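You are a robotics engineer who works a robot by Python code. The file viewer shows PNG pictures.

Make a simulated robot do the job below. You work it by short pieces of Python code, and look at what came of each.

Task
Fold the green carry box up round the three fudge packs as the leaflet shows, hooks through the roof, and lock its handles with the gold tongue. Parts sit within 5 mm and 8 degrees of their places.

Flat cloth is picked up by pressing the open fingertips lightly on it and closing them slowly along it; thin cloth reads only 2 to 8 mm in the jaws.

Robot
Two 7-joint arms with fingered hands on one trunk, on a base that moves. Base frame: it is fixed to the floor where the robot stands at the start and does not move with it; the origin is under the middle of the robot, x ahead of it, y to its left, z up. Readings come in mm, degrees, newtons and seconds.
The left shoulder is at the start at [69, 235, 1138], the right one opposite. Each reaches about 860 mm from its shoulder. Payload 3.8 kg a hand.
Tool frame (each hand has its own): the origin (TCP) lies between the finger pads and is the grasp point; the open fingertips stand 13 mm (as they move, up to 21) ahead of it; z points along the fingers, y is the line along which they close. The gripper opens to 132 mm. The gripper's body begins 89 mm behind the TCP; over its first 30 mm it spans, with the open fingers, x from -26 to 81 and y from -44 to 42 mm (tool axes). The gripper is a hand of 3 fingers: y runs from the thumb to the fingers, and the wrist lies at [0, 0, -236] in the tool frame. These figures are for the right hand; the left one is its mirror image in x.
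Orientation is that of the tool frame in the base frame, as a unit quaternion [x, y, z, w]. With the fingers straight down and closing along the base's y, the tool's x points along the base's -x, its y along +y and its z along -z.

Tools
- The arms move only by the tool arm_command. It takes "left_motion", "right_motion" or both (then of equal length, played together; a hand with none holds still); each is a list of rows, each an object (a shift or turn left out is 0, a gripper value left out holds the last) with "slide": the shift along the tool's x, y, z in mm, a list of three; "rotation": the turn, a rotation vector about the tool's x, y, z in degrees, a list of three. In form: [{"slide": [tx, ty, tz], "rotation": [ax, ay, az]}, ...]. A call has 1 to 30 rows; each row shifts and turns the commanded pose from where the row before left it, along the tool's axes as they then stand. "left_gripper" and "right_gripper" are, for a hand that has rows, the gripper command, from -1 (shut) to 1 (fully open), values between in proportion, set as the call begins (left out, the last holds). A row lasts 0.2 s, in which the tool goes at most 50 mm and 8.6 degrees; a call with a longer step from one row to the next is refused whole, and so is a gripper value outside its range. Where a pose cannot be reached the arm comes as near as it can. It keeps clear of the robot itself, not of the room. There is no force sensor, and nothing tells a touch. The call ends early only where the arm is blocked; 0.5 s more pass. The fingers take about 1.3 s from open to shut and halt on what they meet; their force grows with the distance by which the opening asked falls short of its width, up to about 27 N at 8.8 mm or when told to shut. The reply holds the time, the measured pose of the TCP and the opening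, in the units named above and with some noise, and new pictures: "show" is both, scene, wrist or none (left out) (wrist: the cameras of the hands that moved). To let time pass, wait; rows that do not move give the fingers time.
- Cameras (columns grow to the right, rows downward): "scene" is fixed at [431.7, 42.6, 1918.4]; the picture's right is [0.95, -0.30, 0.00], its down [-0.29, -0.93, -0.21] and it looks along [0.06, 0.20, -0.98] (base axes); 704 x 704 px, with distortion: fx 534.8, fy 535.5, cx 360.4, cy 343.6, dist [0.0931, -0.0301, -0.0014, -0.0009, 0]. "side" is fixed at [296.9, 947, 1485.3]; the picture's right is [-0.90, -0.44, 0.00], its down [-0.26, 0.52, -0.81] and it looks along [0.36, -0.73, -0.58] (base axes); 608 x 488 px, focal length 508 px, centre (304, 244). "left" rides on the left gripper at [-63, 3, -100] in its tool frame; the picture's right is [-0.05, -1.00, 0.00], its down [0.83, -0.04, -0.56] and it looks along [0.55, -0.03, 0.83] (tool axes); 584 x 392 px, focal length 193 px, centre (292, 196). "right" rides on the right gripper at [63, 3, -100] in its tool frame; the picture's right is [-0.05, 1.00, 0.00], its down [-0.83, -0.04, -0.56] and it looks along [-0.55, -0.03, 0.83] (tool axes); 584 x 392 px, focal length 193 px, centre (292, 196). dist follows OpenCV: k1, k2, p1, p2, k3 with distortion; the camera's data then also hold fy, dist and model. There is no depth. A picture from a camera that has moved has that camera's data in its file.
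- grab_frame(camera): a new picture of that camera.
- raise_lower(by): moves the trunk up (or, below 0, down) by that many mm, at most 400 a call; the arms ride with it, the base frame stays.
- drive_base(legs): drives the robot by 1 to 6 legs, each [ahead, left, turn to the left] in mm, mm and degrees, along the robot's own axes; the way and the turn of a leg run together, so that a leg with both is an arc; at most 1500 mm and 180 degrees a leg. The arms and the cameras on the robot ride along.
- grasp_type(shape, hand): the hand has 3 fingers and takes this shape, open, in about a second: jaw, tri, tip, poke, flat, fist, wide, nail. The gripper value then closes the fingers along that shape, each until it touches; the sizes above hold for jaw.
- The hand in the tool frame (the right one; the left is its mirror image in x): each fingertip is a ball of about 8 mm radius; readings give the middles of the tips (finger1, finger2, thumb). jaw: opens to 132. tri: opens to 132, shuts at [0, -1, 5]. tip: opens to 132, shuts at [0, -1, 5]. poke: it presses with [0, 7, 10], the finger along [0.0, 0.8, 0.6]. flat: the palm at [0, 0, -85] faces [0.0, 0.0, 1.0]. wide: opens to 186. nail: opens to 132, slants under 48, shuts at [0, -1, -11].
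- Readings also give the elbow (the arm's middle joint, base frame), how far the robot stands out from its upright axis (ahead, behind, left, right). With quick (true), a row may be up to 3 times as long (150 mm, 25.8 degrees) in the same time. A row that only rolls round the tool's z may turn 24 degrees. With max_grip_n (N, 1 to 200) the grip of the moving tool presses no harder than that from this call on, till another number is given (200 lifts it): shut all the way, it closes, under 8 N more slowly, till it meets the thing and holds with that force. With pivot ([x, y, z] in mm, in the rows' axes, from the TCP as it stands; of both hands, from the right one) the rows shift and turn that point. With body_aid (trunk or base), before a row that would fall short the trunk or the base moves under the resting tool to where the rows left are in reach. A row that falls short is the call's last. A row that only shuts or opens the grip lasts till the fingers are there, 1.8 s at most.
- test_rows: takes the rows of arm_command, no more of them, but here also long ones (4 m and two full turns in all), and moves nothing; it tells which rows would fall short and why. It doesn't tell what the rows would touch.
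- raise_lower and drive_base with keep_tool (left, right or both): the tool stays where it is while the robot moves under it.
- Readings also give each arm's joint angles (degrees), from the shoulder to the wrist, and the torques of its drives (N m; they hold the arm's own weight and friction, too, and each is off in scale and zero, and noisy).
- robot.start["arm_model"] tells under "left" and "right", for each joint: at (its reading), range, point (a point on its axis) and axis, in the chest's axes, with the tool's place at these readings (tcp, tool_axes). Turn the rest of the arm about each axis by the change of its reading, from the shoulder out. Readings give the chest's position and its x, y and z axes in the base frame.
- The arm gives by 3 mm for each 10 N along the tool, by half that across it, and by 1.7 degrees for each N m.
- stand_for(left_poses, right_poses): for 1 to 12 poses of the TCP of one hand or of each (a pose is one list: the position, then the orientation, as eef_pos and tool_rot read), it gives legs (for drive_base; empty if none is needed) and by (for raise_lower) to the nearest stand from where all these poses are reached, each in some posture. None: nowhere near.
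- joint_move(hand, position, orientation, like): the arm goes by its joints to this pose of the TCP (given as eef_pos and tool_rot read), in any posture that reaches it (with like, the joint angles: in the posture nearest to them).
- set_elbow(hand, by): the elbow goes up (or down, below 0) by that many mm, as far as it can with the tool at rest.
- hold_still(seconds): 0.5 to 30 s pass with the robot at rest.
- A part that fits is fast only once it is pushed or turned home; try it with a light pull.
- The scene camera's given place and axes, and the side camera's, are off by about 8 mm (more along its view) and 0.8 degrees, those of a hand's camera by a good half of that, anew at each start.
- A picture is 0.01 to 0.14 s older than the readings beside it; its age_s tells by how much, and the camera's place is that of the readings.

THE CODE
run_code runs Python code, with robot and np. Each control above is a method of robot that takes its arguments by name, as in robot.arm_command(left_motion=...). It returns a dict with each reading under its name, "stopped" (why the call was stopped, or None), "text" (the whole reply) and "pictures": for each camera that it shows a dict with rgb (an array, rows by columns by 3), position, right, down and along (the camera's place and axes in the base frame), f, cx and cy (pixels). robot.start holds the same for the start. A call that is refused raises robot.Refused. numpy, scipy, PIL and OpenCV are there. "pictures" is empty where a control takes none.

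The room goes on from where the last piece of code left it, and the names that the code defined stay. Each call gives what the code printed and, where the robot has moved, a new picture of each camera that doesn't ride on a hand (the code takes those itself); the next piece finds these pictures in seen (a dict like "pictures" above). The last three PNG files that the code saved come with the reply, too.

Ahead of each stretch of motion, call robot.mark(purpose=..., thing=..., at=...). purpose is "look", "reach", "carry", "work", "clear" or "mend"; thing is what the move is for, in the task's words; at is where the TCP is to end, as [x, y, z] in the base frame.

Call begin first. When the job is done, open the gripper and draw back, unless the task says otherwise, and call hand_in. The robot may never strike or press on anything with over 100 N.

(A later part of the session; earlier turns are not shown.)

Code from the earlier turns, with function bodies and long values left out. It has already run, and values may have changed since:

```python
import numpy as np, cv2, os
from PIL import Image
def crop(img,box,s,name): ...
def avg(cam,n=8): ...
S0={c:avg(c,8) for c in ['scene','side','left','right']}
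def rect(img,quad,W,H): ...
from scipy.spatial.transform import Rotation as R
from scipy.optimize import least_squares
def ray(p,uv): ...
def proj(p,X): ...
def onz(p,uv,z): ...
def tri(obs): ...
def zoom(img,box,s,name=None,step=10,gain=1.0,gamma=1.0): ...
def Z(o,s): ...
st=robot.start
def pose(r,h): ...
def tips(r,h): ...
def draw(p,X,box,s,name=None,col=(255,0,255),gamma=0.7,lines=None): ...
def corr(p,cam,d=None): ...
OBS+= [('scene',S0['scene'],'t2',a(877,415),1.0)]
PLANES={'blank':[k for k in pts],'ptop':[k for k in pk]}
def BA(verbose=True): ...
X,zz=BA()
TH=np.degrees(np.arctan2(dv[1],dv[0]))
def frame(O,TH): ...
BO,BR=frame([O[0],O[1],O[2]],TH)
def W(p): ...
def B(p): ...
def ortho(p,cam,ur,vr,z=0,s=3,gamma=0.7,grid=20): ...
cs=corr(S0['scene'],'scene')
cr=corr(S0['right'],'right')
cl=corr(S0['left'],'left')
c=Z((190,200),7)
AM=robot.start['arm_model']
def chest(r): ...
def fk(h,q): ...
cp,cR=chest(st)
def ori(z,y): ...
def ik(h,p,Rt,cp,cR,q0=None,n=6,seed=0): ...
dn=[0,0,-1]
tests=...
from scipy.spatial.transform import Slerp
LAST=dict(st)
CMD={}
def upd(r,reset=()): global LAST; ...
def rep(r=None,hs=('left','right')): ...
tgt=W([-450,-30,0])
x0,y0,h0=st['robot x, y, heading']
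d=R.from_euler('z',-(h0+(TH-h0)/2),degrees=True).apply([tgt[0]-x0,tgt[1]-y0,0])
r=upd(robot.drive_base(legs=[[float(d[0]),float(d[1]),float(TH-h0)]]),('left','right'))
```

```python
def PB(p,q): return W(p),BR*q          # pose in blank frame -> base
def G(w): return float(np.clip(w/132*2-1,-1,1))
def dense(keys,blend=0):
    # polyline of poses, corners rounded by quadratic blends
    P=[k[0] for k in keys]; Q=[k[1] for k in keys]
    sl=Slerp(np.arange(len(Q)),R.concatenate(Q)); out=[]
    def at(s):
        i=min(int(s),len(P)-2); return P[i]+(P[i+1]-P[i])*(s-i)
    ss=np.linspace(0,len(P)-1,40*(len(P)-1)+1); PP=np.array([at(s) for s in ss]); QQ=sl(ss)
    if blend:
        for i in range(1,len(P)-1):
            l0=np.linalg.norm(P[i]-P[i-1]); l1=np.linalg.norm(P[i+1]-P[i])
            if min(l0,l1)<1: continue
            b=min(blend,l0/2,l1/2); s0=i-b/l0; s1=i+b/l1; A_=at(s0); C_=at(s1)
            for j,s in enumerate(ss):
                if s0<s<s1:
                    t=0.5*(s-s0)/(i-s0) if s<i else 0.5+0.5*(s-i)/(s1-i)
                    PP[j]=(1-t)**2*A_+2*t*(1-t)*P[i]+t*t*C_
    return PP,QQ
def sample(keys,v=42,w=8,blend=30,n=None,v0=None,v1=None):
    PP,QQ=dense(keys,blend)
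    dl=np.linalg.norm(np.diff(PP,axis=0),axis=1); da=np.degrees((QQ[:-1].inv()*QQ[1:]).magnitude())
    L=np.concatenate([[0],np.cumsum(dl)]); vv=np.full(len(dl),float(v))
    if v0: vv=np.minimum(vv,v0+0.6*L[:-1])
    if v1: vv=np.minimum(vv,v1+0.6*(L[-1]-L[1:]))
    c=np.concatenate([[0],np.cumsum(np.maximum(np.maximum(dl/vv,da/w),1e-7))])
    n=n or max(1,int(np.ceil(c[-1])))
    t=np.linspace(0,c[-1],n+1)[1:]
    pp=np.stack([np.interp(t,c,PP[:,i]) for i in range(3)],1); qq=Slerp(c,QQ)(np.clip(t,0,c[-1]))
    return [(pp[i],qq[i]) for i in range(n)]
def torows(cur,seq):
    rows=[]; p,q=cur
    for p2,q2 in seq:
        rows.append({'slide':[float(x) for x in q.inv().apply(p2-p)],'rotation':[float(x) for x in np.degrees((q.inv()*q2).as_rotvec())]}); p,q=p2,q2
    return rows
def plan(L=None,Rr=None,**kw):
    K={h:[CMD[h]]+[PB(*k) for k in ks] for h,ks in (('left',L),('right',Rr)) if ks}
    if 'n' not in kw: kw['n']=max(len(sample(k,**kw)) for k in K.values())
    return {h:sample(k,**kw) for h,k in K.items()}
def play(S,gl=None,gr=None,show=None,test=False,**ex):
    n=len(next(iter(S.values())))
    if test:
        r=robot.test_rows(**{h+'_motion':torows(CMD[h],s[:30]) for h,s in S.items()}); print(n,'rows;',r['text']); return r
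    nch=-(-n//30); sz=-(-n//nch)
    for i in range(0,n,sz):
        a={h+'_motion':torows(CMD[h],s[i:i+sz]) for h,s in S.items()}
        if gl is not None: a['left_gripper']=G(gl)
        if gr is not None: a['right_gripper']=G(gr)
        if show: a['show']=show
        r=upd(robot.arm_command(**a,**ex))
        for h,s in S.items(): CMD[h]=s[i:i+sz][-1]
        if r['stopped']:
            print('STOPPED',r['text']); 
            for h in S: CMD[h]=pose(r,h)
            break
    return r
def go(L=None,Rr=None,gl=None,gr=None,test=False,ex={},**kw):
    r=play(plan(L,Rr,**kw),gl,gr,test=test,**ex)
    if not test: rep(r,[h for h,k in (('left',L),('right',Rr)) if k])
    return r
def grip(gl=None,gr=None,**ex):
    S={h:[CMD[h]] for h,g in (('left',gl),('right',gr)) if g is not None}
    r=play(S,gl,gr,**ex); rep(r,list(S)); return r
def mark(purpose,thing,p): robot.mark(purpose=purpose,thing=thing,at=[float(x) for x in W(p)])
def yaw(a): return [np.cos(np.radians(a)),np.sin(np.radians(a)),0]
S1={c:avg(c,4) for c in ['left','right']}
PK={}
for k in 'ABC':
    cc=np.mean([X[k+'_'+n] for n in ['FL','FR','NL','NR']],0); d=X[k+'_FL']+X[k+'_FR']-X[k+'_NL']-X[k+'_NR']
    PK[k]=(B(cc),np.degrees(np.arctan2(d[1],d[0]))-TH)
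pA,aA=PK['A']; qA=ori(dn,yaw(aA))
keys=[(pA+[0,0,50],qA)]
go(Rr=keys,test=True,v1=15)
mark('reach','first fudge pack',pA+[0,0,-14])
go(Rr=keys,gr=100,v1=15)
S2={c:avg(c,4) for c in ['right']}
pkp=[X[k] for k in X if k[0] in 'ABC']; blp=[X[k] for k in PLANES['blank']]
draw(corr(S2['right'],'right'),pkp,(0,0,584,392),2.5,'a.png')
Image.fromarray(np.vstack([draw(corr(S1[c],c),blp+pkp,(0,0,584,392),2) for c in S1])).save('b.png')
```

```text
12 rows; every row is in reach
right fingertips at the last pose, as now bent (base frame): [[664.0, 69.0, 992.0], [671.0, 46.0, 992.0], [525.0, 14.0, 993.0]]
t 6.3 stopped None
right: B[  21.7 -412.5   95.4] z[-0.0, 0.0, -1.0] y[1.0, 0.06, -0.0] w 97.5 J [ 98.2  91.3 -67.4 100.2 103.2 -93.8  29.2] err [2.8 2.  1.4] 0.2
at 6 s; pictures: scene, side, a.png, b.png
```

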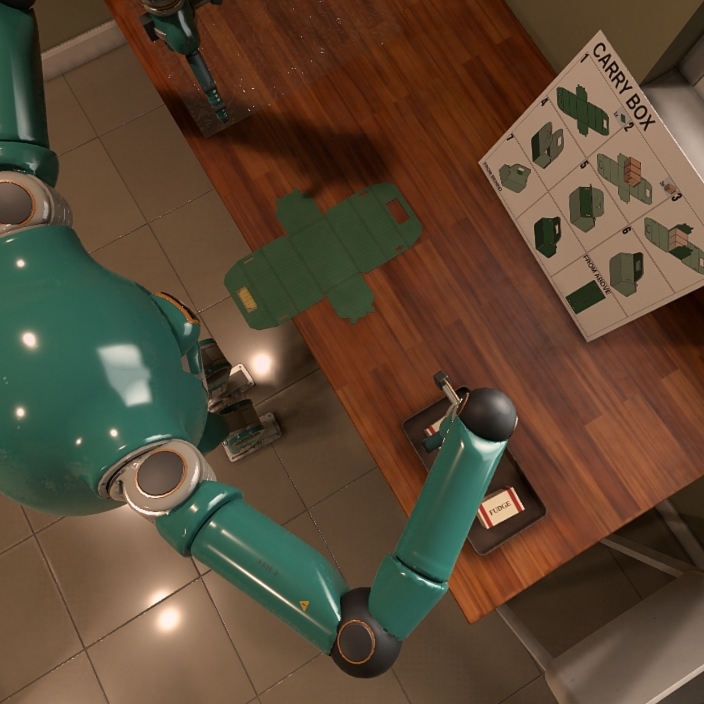

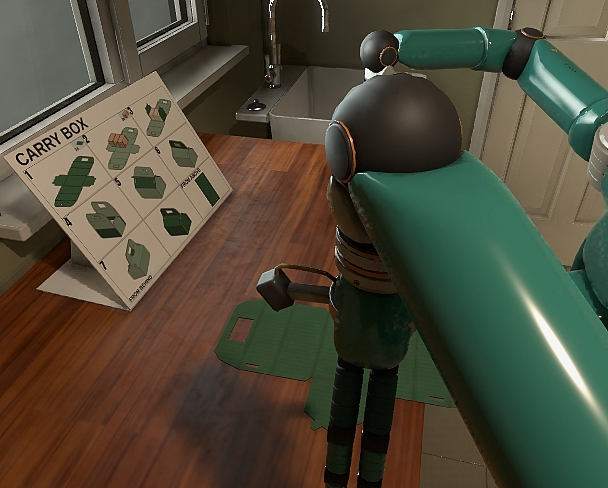

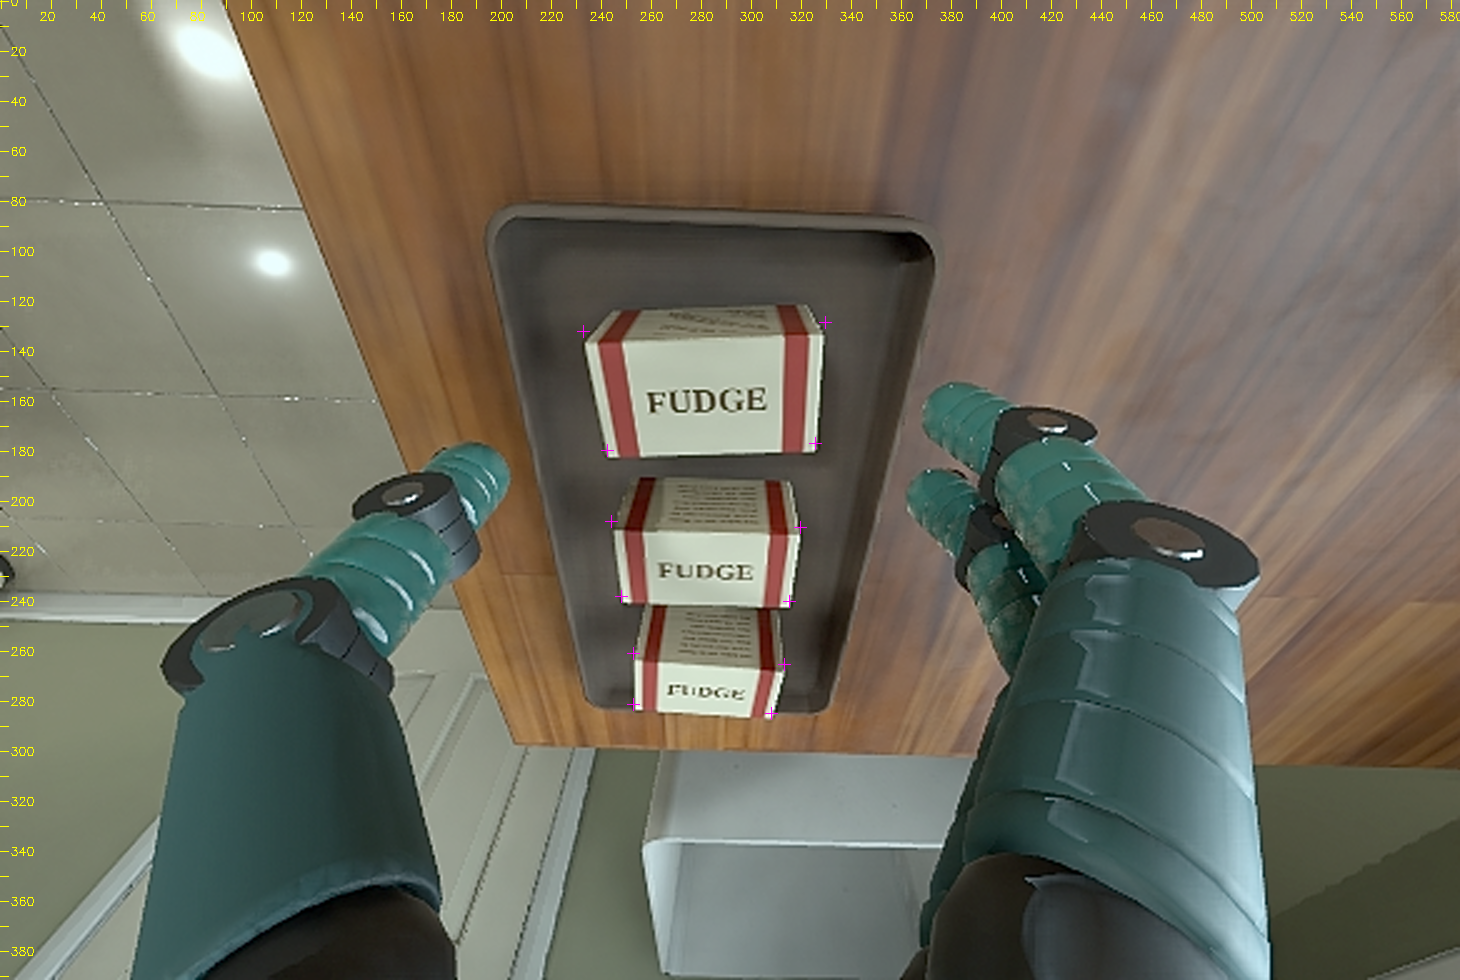

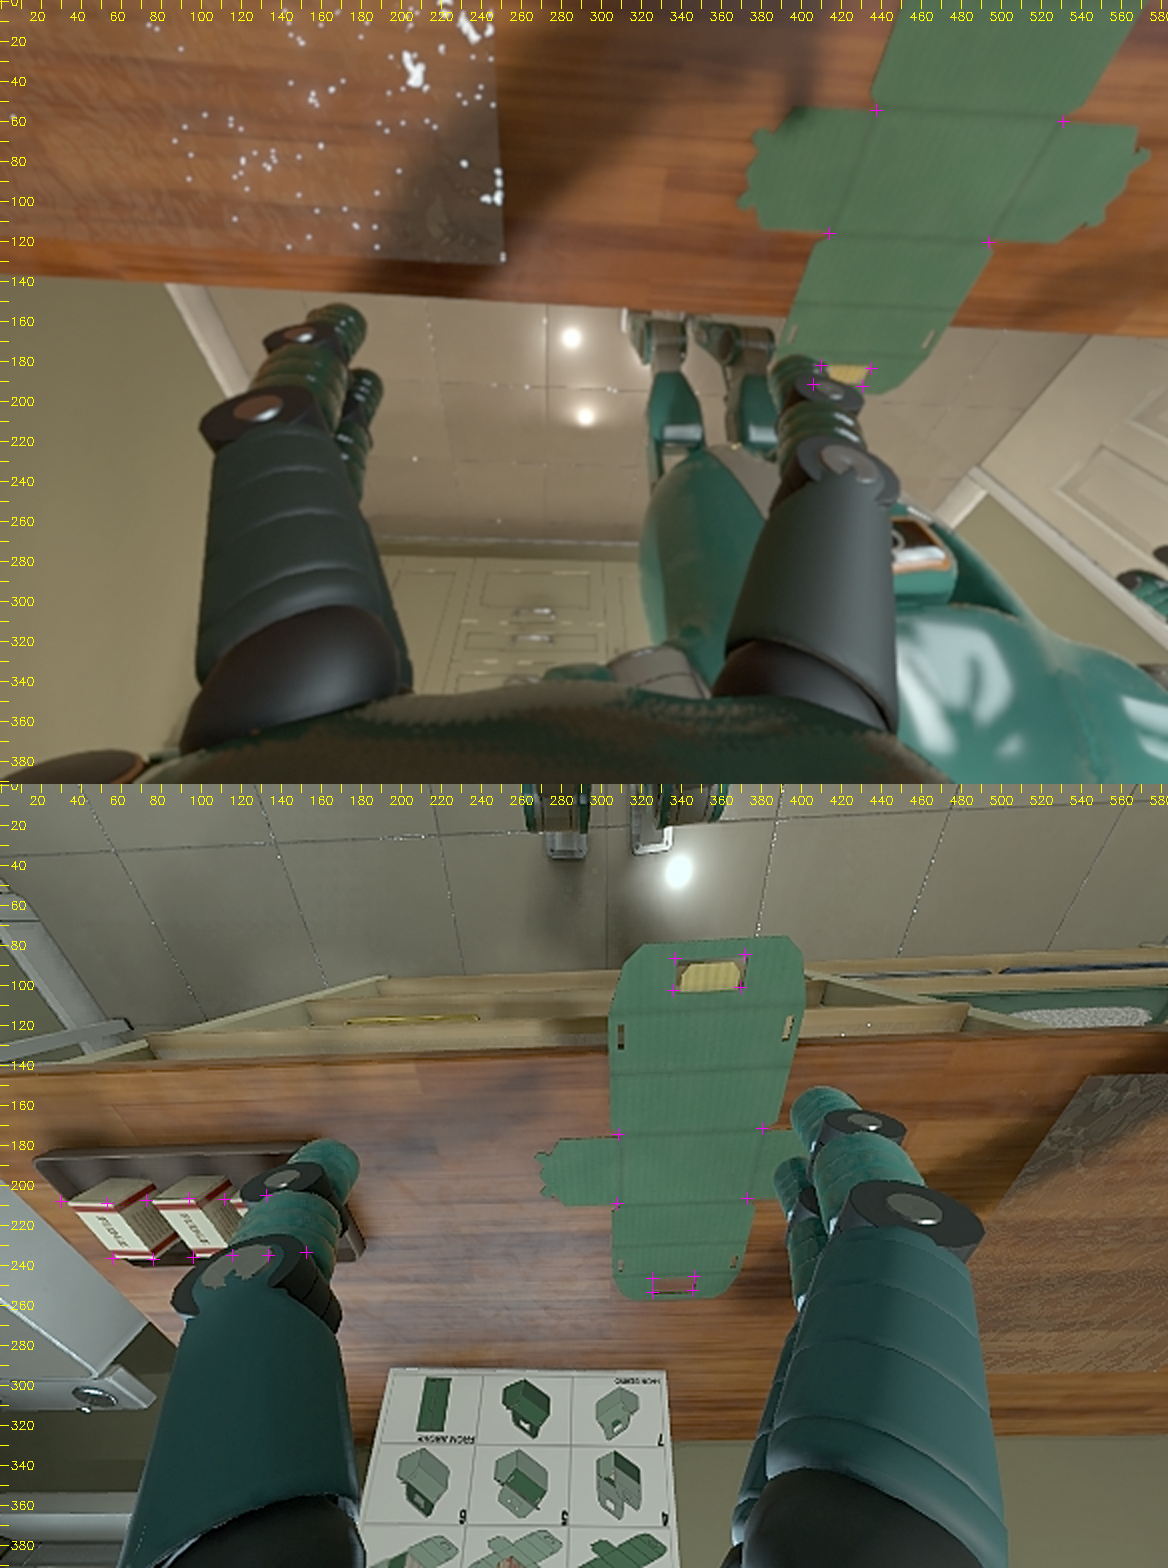

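```python
zoom(S2['right']['rgb'],(220,110,345,295),7,'a.png')
zoom(S1['right']['rgb'],(260,65,420,270),7,'b.png',gamma=0.8)
zoom(S1['left']['rgb'],(360,40,584,205),6,'c.png',gamma=0.8)
for i in range(4):
    r=robot.grab_frame(camera='right'); print(r['right_eef_pos'],r['right_tool_rot'],r['pictures']['right']['position'],r['right_fingertips'])
```

```text
Traceback (most recent call last):
  File "code12", line 6, in <module>
    r=robot.grab_frame(camera='right'); print(r['right_eef_pos'],r['right_tool_rot'],r['pictures']['right']['position'],r['right_fingertips'])
                                              ~^^^^^^^^^^^^^^^^^
KeyError: 'right_eef_pos'
at 6 s; pictures: a.png, b.png, c.png
```

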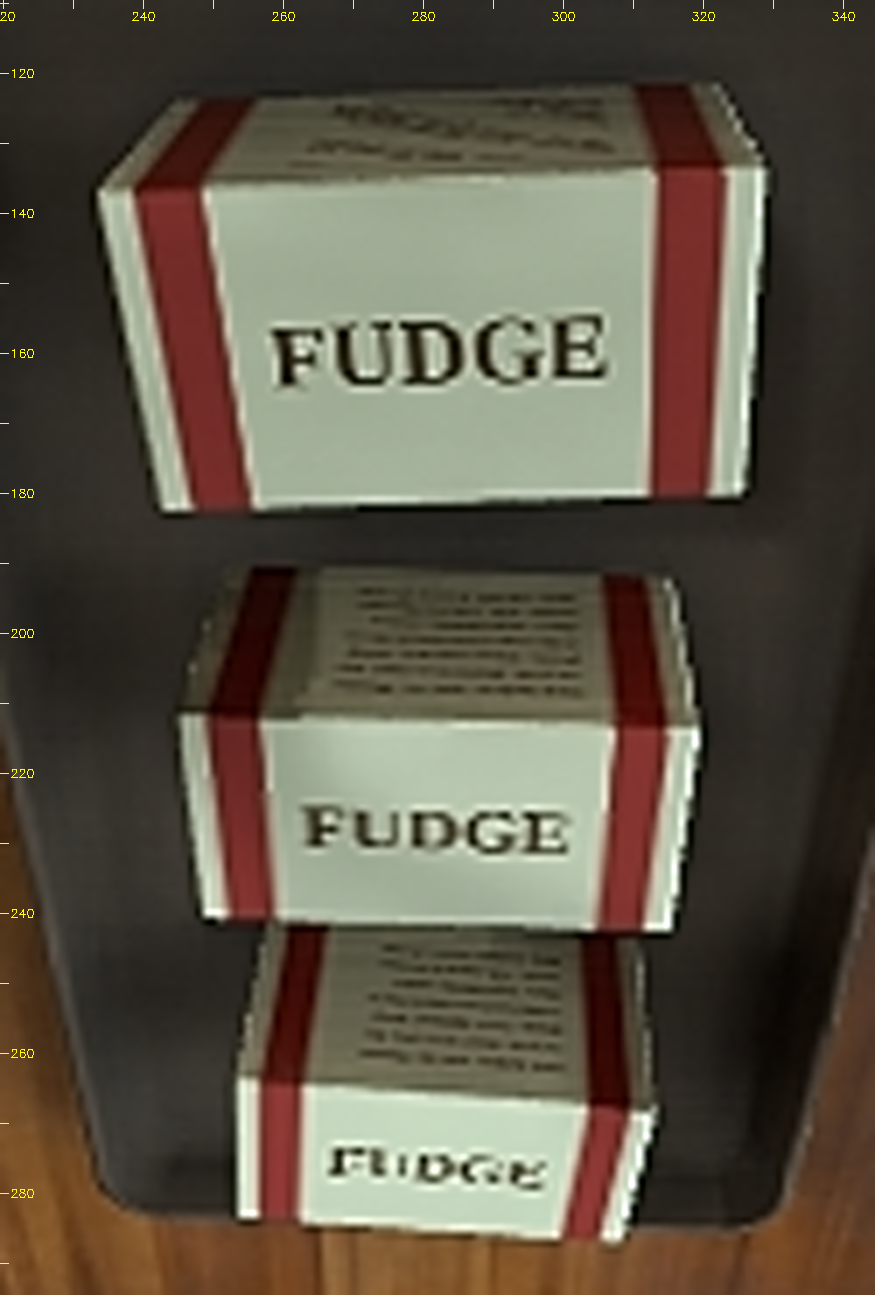

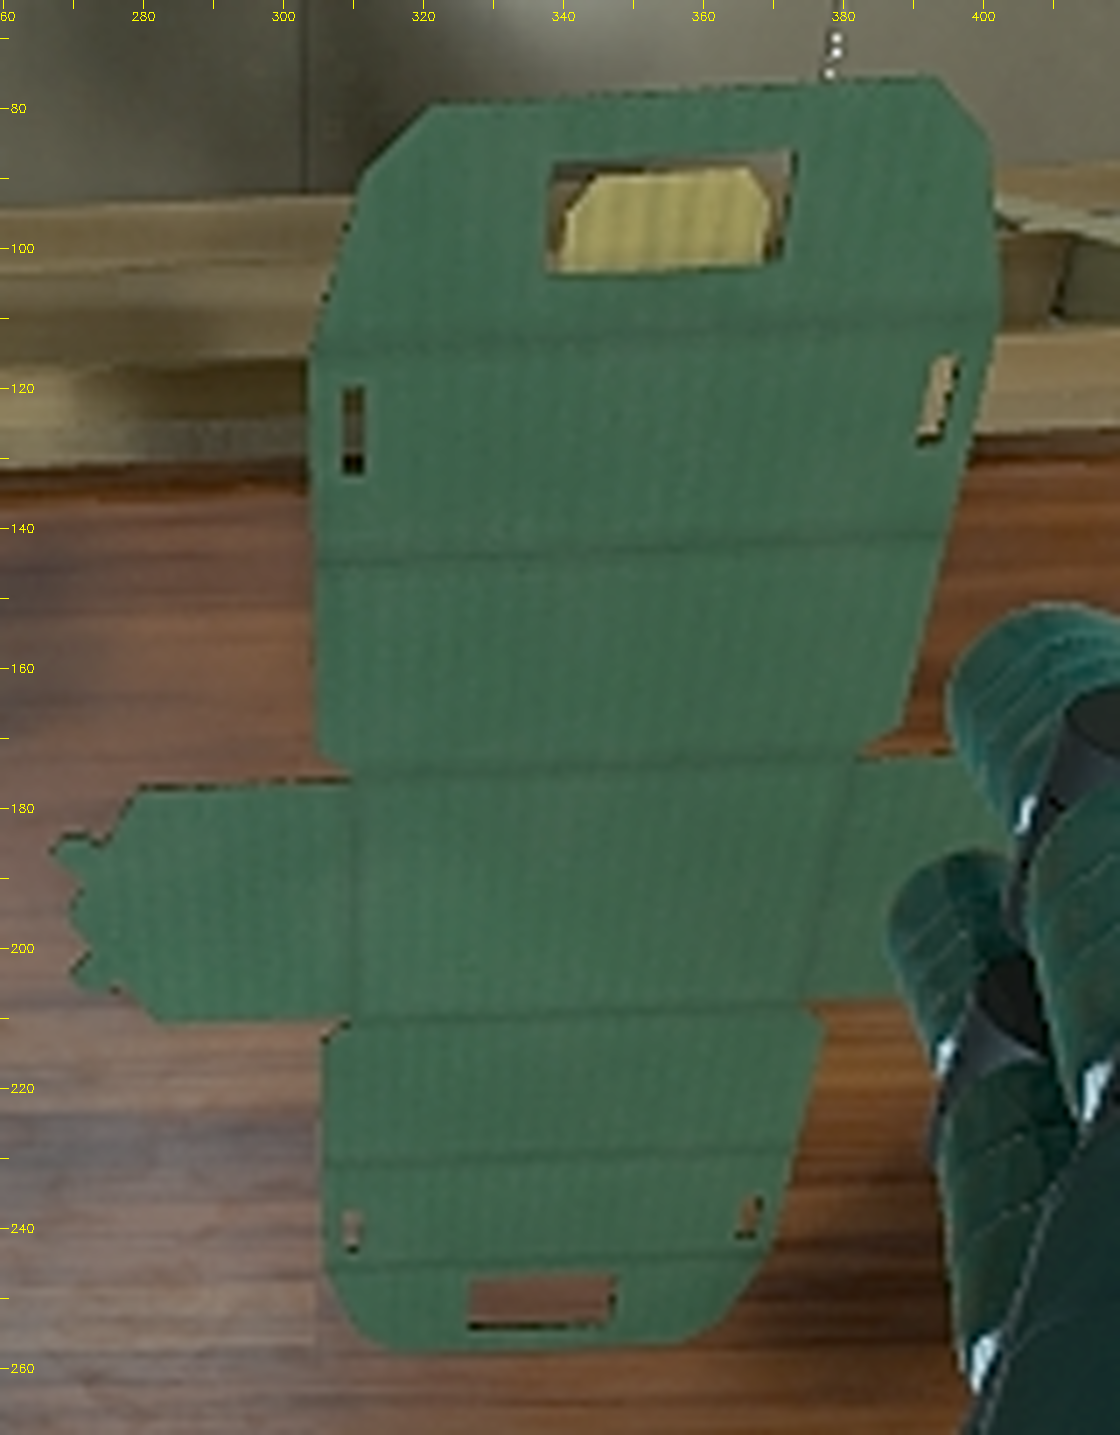

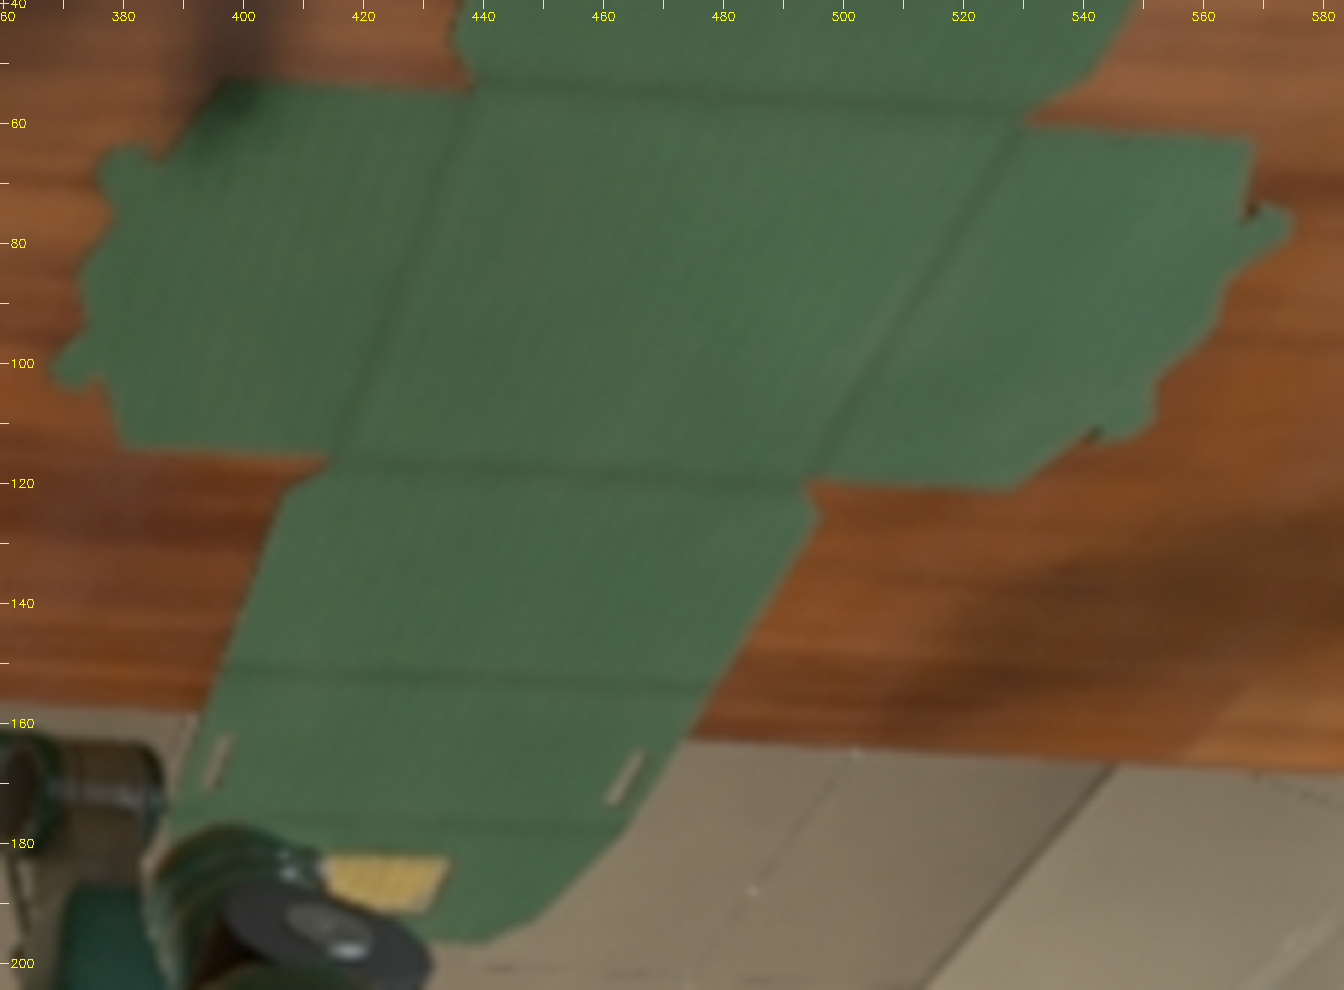

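```python
for i in range(3):
    r=robot.grab_frame(camera='right'); p=r['pictures']['right']; print(list(r.keys()),p['position'].tolist(),p['along'].tolist())
a=Z((220,110),7)
for k,uv in {'A_NL':a(97,189),'A_FL':a(768,167),'A_FR':a(745,495),'A_NR':a(161,512),'B_NL':a(179,714),'B_FL':a(701,727),'B_FR':a(673,932),'B_NR':a(203,917),'C_NL':a(237,1076),'C_FL':a(658,1107),'C_FR':a(622,1242),'C_NR':a(238,1217)}.items():
    OBS.append(('right',S2['right'],k,uv,0.6))
b=Z((260,65),7)
for k,uv in {'nh_out_R':b(552,162),'nh_out_L':b(798,149),'nh_in_L':b(781,261),'nh_in_R':b(546,273),'fl_NR':b(353,777),'fl_NL':b(853,756),'fl_FL':b(802,1003),'fl_FR':b(354,1020),'fh_in_R':b(470,1280),'fh_in_L':b(620,1274),'fh_out_L':b(612,1324),'fh_out_R':b(468,1330)}.items():
    OBS.append(('right',S1['right'],k,uv,0.6))
c=Z((360,40),6)
for k,uv in {'fl_FL':c(476,88),'fl_FR':c(1022,123),'fl_NR':c(803,483),'fl_NL':c(333,460),'nh_in_R':c(451,858),'nh_out_R':c(427,912)}.items():
    OBS.append(('left',S1['left'],k,uv,0.6))
X,zz=BA()
O=np.mean([X[k] for k in ['fl_FL','fl_FR','fl_NL','fl_NR']],0)
dv=sum(X[k] for k in X if k.startswith('fh'))-sum(X[k] for k in X if k.startswith('nh'))
TH=np.degrees(np.arctan2(dv[1],dv[0])); print(O,TH)
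BO,BR=frame(O,TH)
for k in 'ABC':
    cc=np.mean([X[k+'_'+n] for n in ['FL','FR','NL','NR']],0); d=X[k+'_FL']+X[k+'_FR']-X[k+'_NL']-X[k+'_NR'];e=X[k+'_FL']+X[k+'_NL']-X[k+'_FR']-X[k+'_NR']
    PK[k]=(B(cc),np.degrees(np.arctan2(d[1],d[0]))-TH); print(k,PK[k],np.linalg.norm(d)/2,np.linalg.norm(e)/2)
for k in PLANES['blank']: print(k,B(X[k]))
cr=corr(S2['right'],'right')
for k,uv in {'A_NL':a(178,100),'A_FL':a(720,85),'B_NL':a(228,567),'B_FL':a(672,578)}.items():
    zs=np.arange(880,930,0.25); e=[np.linalg.norm(proj(cr,[X[k][0],X[k][1],z])[0]-uv) for z in zs]; print(k,zs[np.argmin(e)],min(e))
rep()
```

```text
['stopped', 'text', 'taken', 'pictures'] [582.0, 97.4, 1097.8] [0.1331, -0.5385, -0.832]
['stopped', 'text', 'taken', 'pictures'] [582.0, 97.4, 1097.8] [0.1331, -0.5385, -0.832]
['stopped', 'text', 'taken', 'pictures'] [582.0, 97.4, 1097.8] [0.1331, -0.5385, -0.832]
cost 34.97094394762033 262
scene [6.9, -5.02, -7.0, -0.86, -0.34, 0.74]
side [0.37, -1.73, -5.16, -0.13, -0.54, 0.23]
left [1.83, 1.62, -8.81, -0.07, 0.34, 0.23]
right [6.37, 0.74, 1.99, 0.01, -0.13, -0.5]
{'blank': np.float64(903.2043833427333), 'ptop': np.float64(946.5076921149408)}
res right t3 [1.7 1.2]
res right t5 [1.1 2.1]
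res scene t3 [ 1.3 -1.7]
[481.2 433.1 903.2] 13.29411929524104
A (array([  19.8, -416.2,   43.3]), np.float64(3.221370475999789)) 74.2239680824207 41.29853520993047
B (array([  19.1, -492.4,   43.3]), np.float64(-0.7671423478307595)) 74.15078917058767 41.377090995187764
C (array([  18.6, -575.7,   43.4]), np.float64(-5.02117941138021)) 74.21515948295512 41.82672179798246
fh_in_L [161.   25.9   0.1]
fh_out_L [187.6  26.3   0.1]
fh_out_R [188.5 -25.1   0.1]
fh_in_R [161.6 -26.4   0.2]
fl_FL [41.7 68.6  0.2]
fl_FR [ 41.7 -68.5  -0. ]
fl_NR [-41.8 -68.1  -0.1]
fl_NL [-41.6  67.9  -0. ]
nh_out_L [-187.9   26.1   -0.1]
nh_in_L [-165.9   26.3   -0.2]
nh_in_R [-166.   -25.6   -0.2]
nh_out_R [-187.7  -26.2    0. ]
A_NL 905.25 0.48043803311216043
A_FL 907.5 0.5793539472280413
B_NL 908.25 0.20114160404289616
B_FL 907.0 0.35681096469307666
t 6.3 stopped None
left: B[-49.3 277.9 230.9] z[0.0, 0.0, -1.0] y[0.0, 1.0, 0.0] w 131.9 J [106.6  88.7 -48.2 108.1 -64.3 115.  -36.9] err [-0.2 -0.3  0.1] 0.1
right: B[  23.2 -411.4   94.9] z[-0.0, 0.0, -1.0] y[1.0, 0.06, -0.0] w 97.5 J [ 98.2  91.3 -67.4 100.2 103.2 -93.8  29.2] err [2.8 2.  1.4] 0.2
at 6 s; pictures: none, as the robot has not moved
```

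```python
upd(LAST,('left','right'))
pA,aA=PK['A']; qA=ori(dn,yaw(aA)); qU=ori(dn,[1,0,0])
gA=pA+[0,0,-14]
mark('reach','first fudge pack',gA)
go(Rr=[(gA+[0,0,30],qA),(gA,qA)],v=25,v1=10)
grip(gr=0,max_grip_n=12)
print(LAST['right_fingertips'])
pg=avg('right',2)
draw(corr(pg,'right'),[X[k] for k in X if k[0] in 'ABC'],(0,0,584,392),2.5,'a.png')
```

```text
t 7.5 stopped None
right: B[  16.6 -418.8   29.1] z[-0.0, -0.0, -1.0] y[1.0, 0.06, -0.0] w 97.5 J [ 90.6  92.  -69.4 103.3  99.6 -84.9  29.6] err [-3.3 -2.7 -0.2] 0.1
t 9.4 stopped None
right: B[  16.5 -418.8   29. ] z[-0.0, -0.0, -1.0] y[1.0, 0.06, -0.0] w 68.8 J [ 90.6  92.  -69.4 103.3  99.6 -84.9  29.6] err [-3.3 -2.7 -0.3] 0.1
[[11.6, 40.9, 5.0], [-11.7, 41.0, 5.4], [0.0, -46.0, 3.9]]
at 9 s; pictures: scene, side, a.png
```

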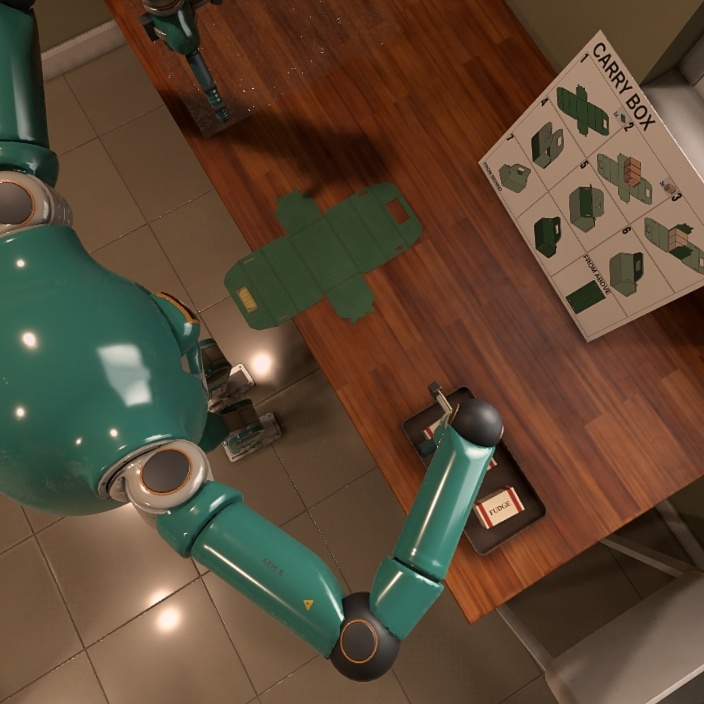

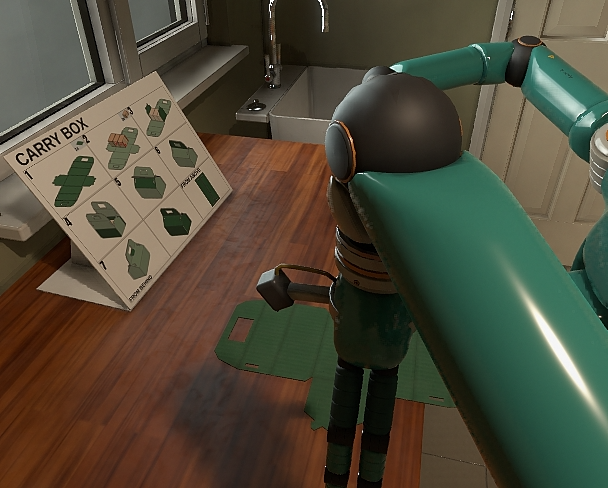

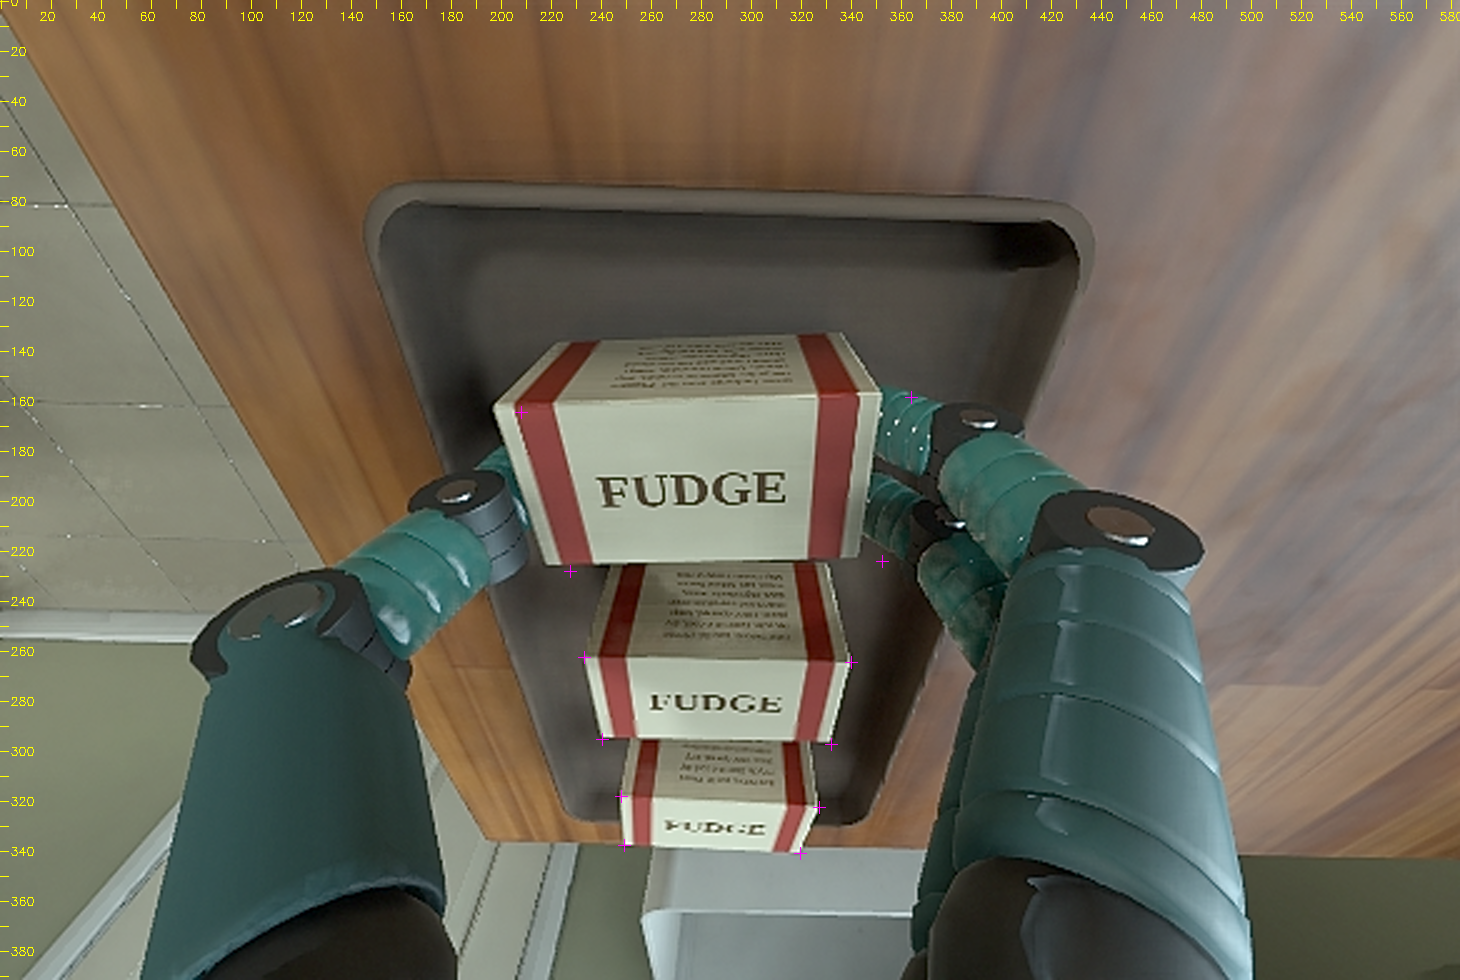

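```python
CMD['right']=(pose(LAST,'right')[0],CMD['right'][1])
def inhand(p,uvs,h='right',ztop=43.3):
    c4=onz(corr(p,h),uvs,BO[2]+ztop); tp,tq=pose(LAST,h)
    t=tq.inv().apply(c4-tp); d=t[1]+t[2]-t[0]-t[3]; e=t[0]+t[1]-t[2]-t[3]
    print('centre in tool',t.mean(0),'len',np.linalg.norm(d)/2,np.linalg.norm(e)/2,'yaw',np.degrees(np.arctan2(d[0],d[1])))
    return t.mean(0),np.degrees(np.arctan2(d[0],d[1]))
off,yw=inhand(pg,np.array([(494,403),(882,392),(859,556),(546,564)])/2.5)
def placepose(v,off,yw,zlift=0):
    q=ori(dn,yaw(-yw)); o=q.apply(off); return np.array([0,v,40.3+zlift])-o,q
pp,qq=placepose(43,off,yw); print(pp)
cur=B(CMD['right'][0])
mark('carry','first fudge pack',pp)
keys=[(cur+[0,0,55],qA),(pp+[0,-30,55],qq),(pp+[0,0,12],qq)]
go(Rr=keys,v0=12,v1=10,blend=35)
pg=avg('right',3)
Image.fromarray(ortho(pg,'right',(-120,120),(-100,160),s=4)).save('b.png')
draw(corr(pg,'right'),[X[k] for k in PLANES['blank']],(0,0,584,392),2.5,'a.png')
```

```text
centre in tool [  4.4  -1.9 -14.3] len 73.43914414243172 40.68082703316066 yaw -0.4260336455961751
[ 1.9 38.6 26. ]
t 12.9 stopped None
right: B[ 3.2 37.3 35.3] z[0.01, -0.0, -1.0] y[1.0, 0.01, 0.01] w 68.5 J [114.1  27.6 -75.1  86.8  95.5 -90.   82.9] err [ 1.3 -1.3 -2.7] 0.4
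at 13 s; pictures: scene, side, b.png, a.png
```

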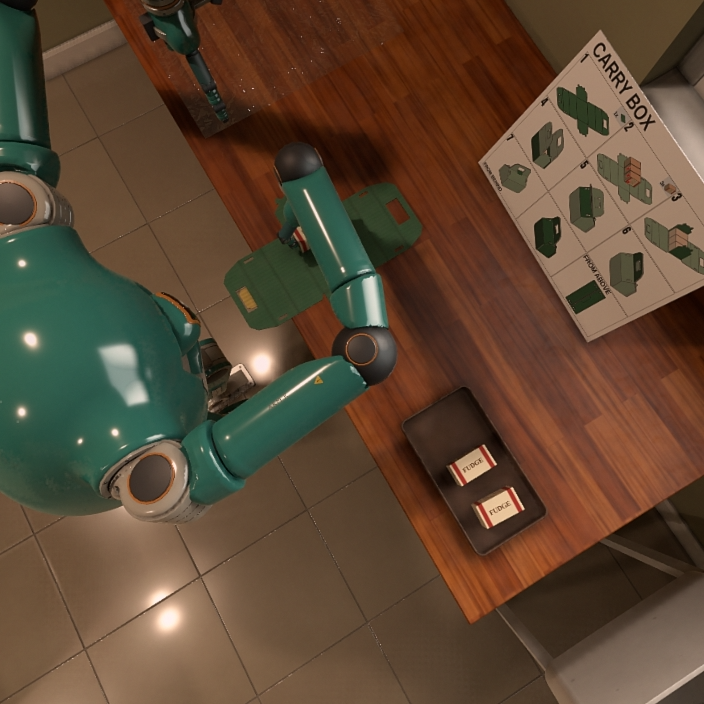

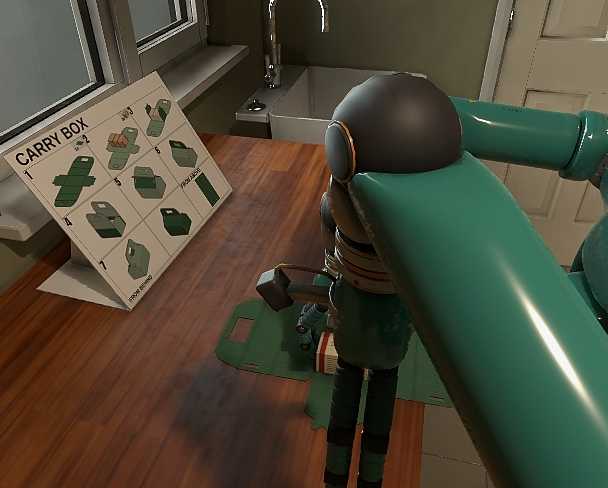

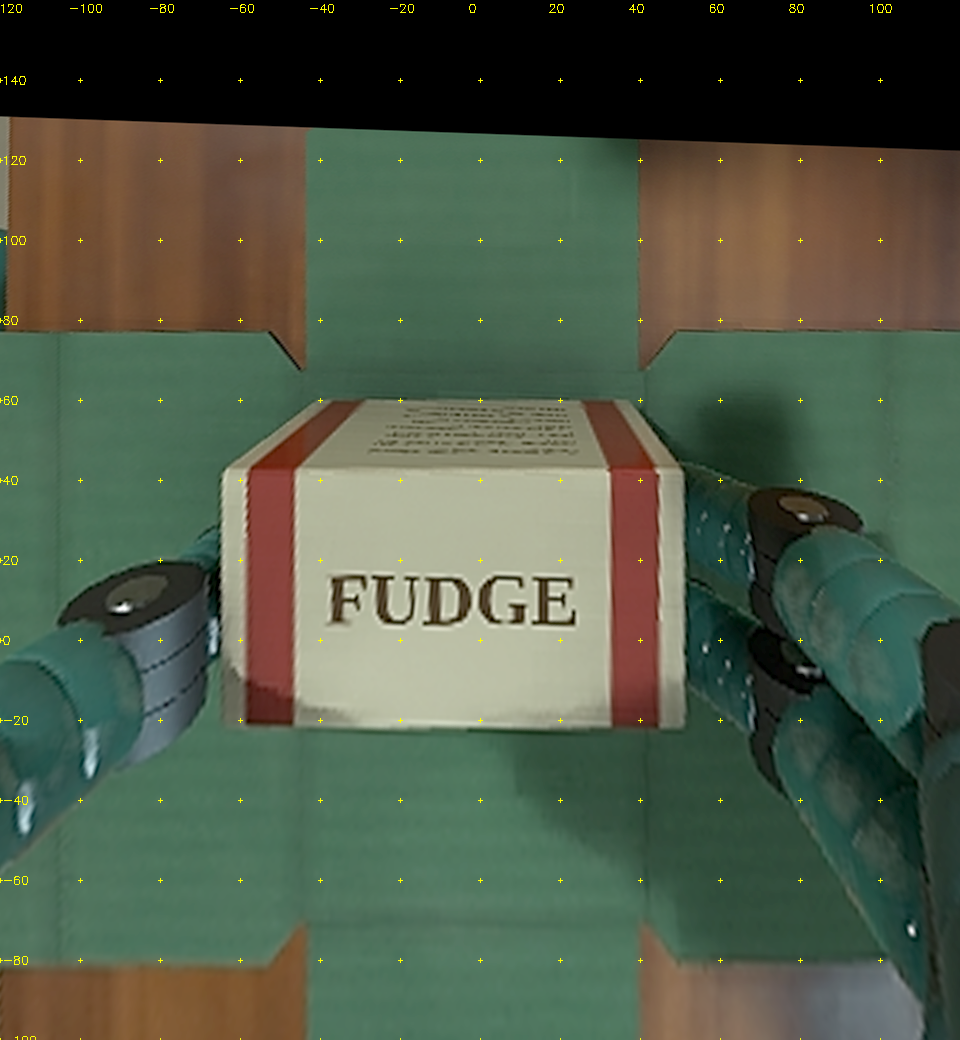

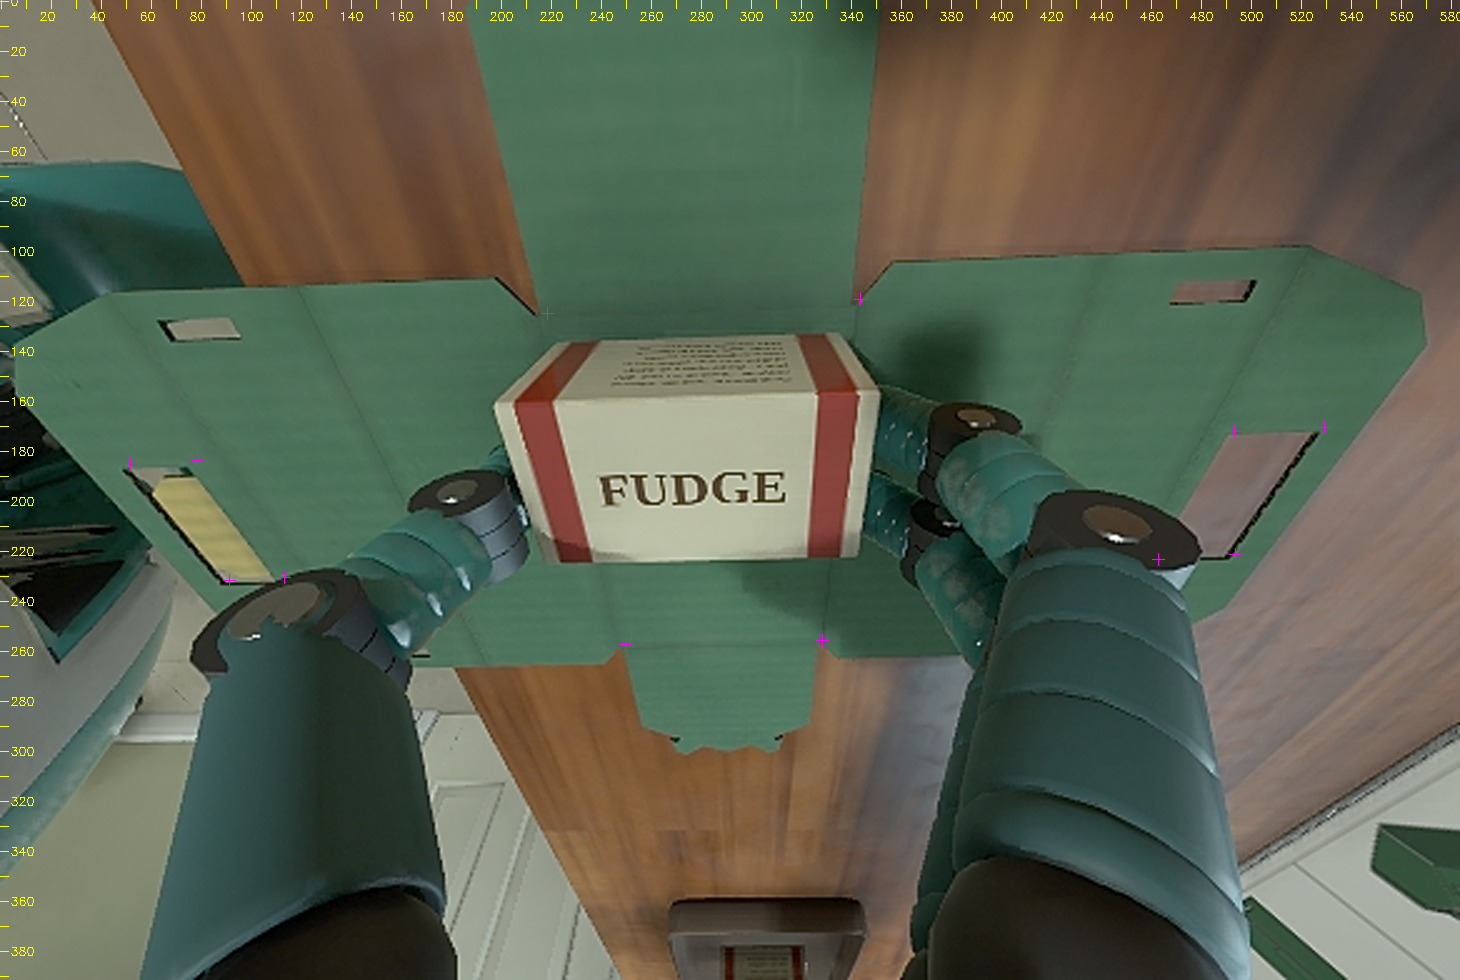

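```python
for k,uv in {'fl_NL':(538,316),'fl_FL':(853,302),'fl_NR':(621,647),'fl_FR':(817,645),'nh_out_L':(123,469),'nh_in_L':(189,466),'nh_out_R':(221,584),'fh_in_L':(1230,433),'fh_out_L':(1319,431),'fh_out_R':(1230,559)}.items():
    OBS.append(('right',pg,k,np.array(uv)/2.5,1.0))
X,zz=BA()
O=np.mean([X[k] for k in ['fl_FL','fl_FR','fl_NL','fl_NR']],0)
dv=sum(X[k] for k in X if k.startswith('fh'))-sum(X[k] for k in X if k.startswith('nh'))
TH=np.degrees(np.arctan2(dv[1],dv[0])); print(O,TH)
BO,BR=frame(O,TH)
for k in 'ABC':
    cc=np.mean([X[k+'_'+n] for n in ['FL','FR','NL','NR']],0); d=X[k+'_FL']+X[k+'_FR']-X[k+'_NL']-X[k+'_NR'];e=X[k+'_FL']+X[k+'_NL']-X[k+'_FR']-X[k+'_NR']
    PK[k]=(B(cc),np.degrees(np.arctan2(d[1],d[0]))-TH); print(k,PK[k],np.linalg.norm(d)/2,np.linalg.norm(e)/2)
for k in PLANES['blank']: print(k,B(X[k]))
rep()
cg=corr(pg,'right')
for z in (0,2,4,6,8,10):
    q=B(onz(cg,np.array([(559,342),(838,333)])/2.5,BO[2]+z)); print(z,q,np.linalg.norm(q[0]-q[1]))
for z in (44,46,48,50,52):
    q=B(onz(cg,np.array([(494,403),(880,392),(858,556),(546,563)])/2.5,BO[2]+z)); print(z,q.mean(0),q[0],np.linalg.norm(q[0]-q[1]),np.linalg.norm(q[2]-q[3]),np.linalg.norm(q[1]-q[2]))
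Image.fromarray(ortho(pg,'right',(-210,210),(-160,140),s=3.5)).save('b.png')
```

```text
cost 41.02948719838025 282
scene [8.13, -6.37, -6.7, -0.93, -0.46, 0.61]
side [2.83, -2.4, -3.43, -0.2, -0.64, 0.1]
left [1.71, 1.48, -8.9, -0.31, 0.36, 0.24]
right [6.42, -0.11, 2.08, -0.02, -0.05, -0.52]
{'blank': np.float64(904.1607694747047), 'ptop': np.float64(946.0034868587471)}
res right t3 [1.3 2.5]
res right t4 [-0.3  1.5]
res right t5 [0.6 3.3]
res left t1 [ 1.5 -0.1]
res scene t3 [ 1.1 -1.7]
[479.7 433.  904.1] 13.397595234207277
A (array([  20.7, -415.8,   41.9]), np.float64(3.2024772262846035)) 74.19910047025004 41.290592332637345
B (array([  19.9, -492.1,   41.9]), np.float64(-0.7735447350685778)) 74.13775155884116 41.38440705663558
C (array([  19.5, -575.4,   41.9]), np.float64(-5.01555243346416)) 74.20734323332567 41.838942071694895
fh_in_L [160.5  26.    0.1]
fh_out_L [187.1  26.1   0.1]
fh_out_R [187.9 -25.3   0.1]
fh_in_R [161.3 -26.3   0.1]
fl_FL [41.7 68.4  0.1]
fl_FR [ 41.5 -68.3   0. ]
fl_NR [-41.7 -68.   -0.1]
fl_NL [-41.5  67.9   0. ]
nh_out_L [-187.3   25.9    0.1]
nh_in_L [-165.4   26.1   -0. ]
nh_in_R [-165.5  -25.6   -0.1]
nh_out_R [-187.2  -25.9    0.2]
t 12.9 stopped None
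left: B[-47.2 277.8 230.1] z[0.0, 0.0, -1.0] y[0.0, 1.0, 0.0] w 131.9 J [107.2  88.7 -48.  108.  -64.1 115.4 -36.7] err [0.1 0.1 0.1] 0.0
right: B[ 4.7 37.  34.4] z[0.01, -0.0, -1.0] y[1.0, 0.01, 0.01] w 68.5 J [114.1  27.6 -75.1  86.8  95.5 -90.   82.9] err [ 1.3 -1.3 -2.7] 0.4
0 [[-37.9  61.    0. ]
 [ 38.2  60.7   0. ]] 76.13940902103224
2 [[-37.2  61.6   2. ]
 [ 37.8  61.3   2. ]] 74.98948285370113
4 [[-36.5  62.1   4. ]
 [ 37.4  61.9   4. ]] 73.83955668637007
6 [[-35.7  62.7   6. ]
 [ 36.9  62.5   6. ]] 72.68963051903899
8 [[-35.   63.3   8. ]
 [ 36.5  63.1   8. ]] 71.53970435170785
10 [[-34.3  63.9  10. ]
 [ 36.1  63.6  10. ]] 70.38977818437674
44 [ 0.4 41.  44. ] [-37.4  62.3  44. ] 75.56856645901622 76.25615187201635 42.211753695706626
46 [ 0.6 42.3 46. ] [-36.3  63.1  46. ] 73.85935116006229 74.53138471648627 41.257005199167274
48 [ 0.9 43.6 48. ] [-35.3  64.   48. ] 72.15013586110841 72.80661756095621 40.30225670262801
50 [ 1.1 45.  50. ] [-34.2  64.8  50. ] 70.44092056215453 71.08185040542618 39.347508206088705
52 [ 1.3 46.3 52. ] [-33.1  65.6  52. ] 68.73170526320064 69.3570832498961 38.39275970954937
at 13 s; pictures: b.png
```

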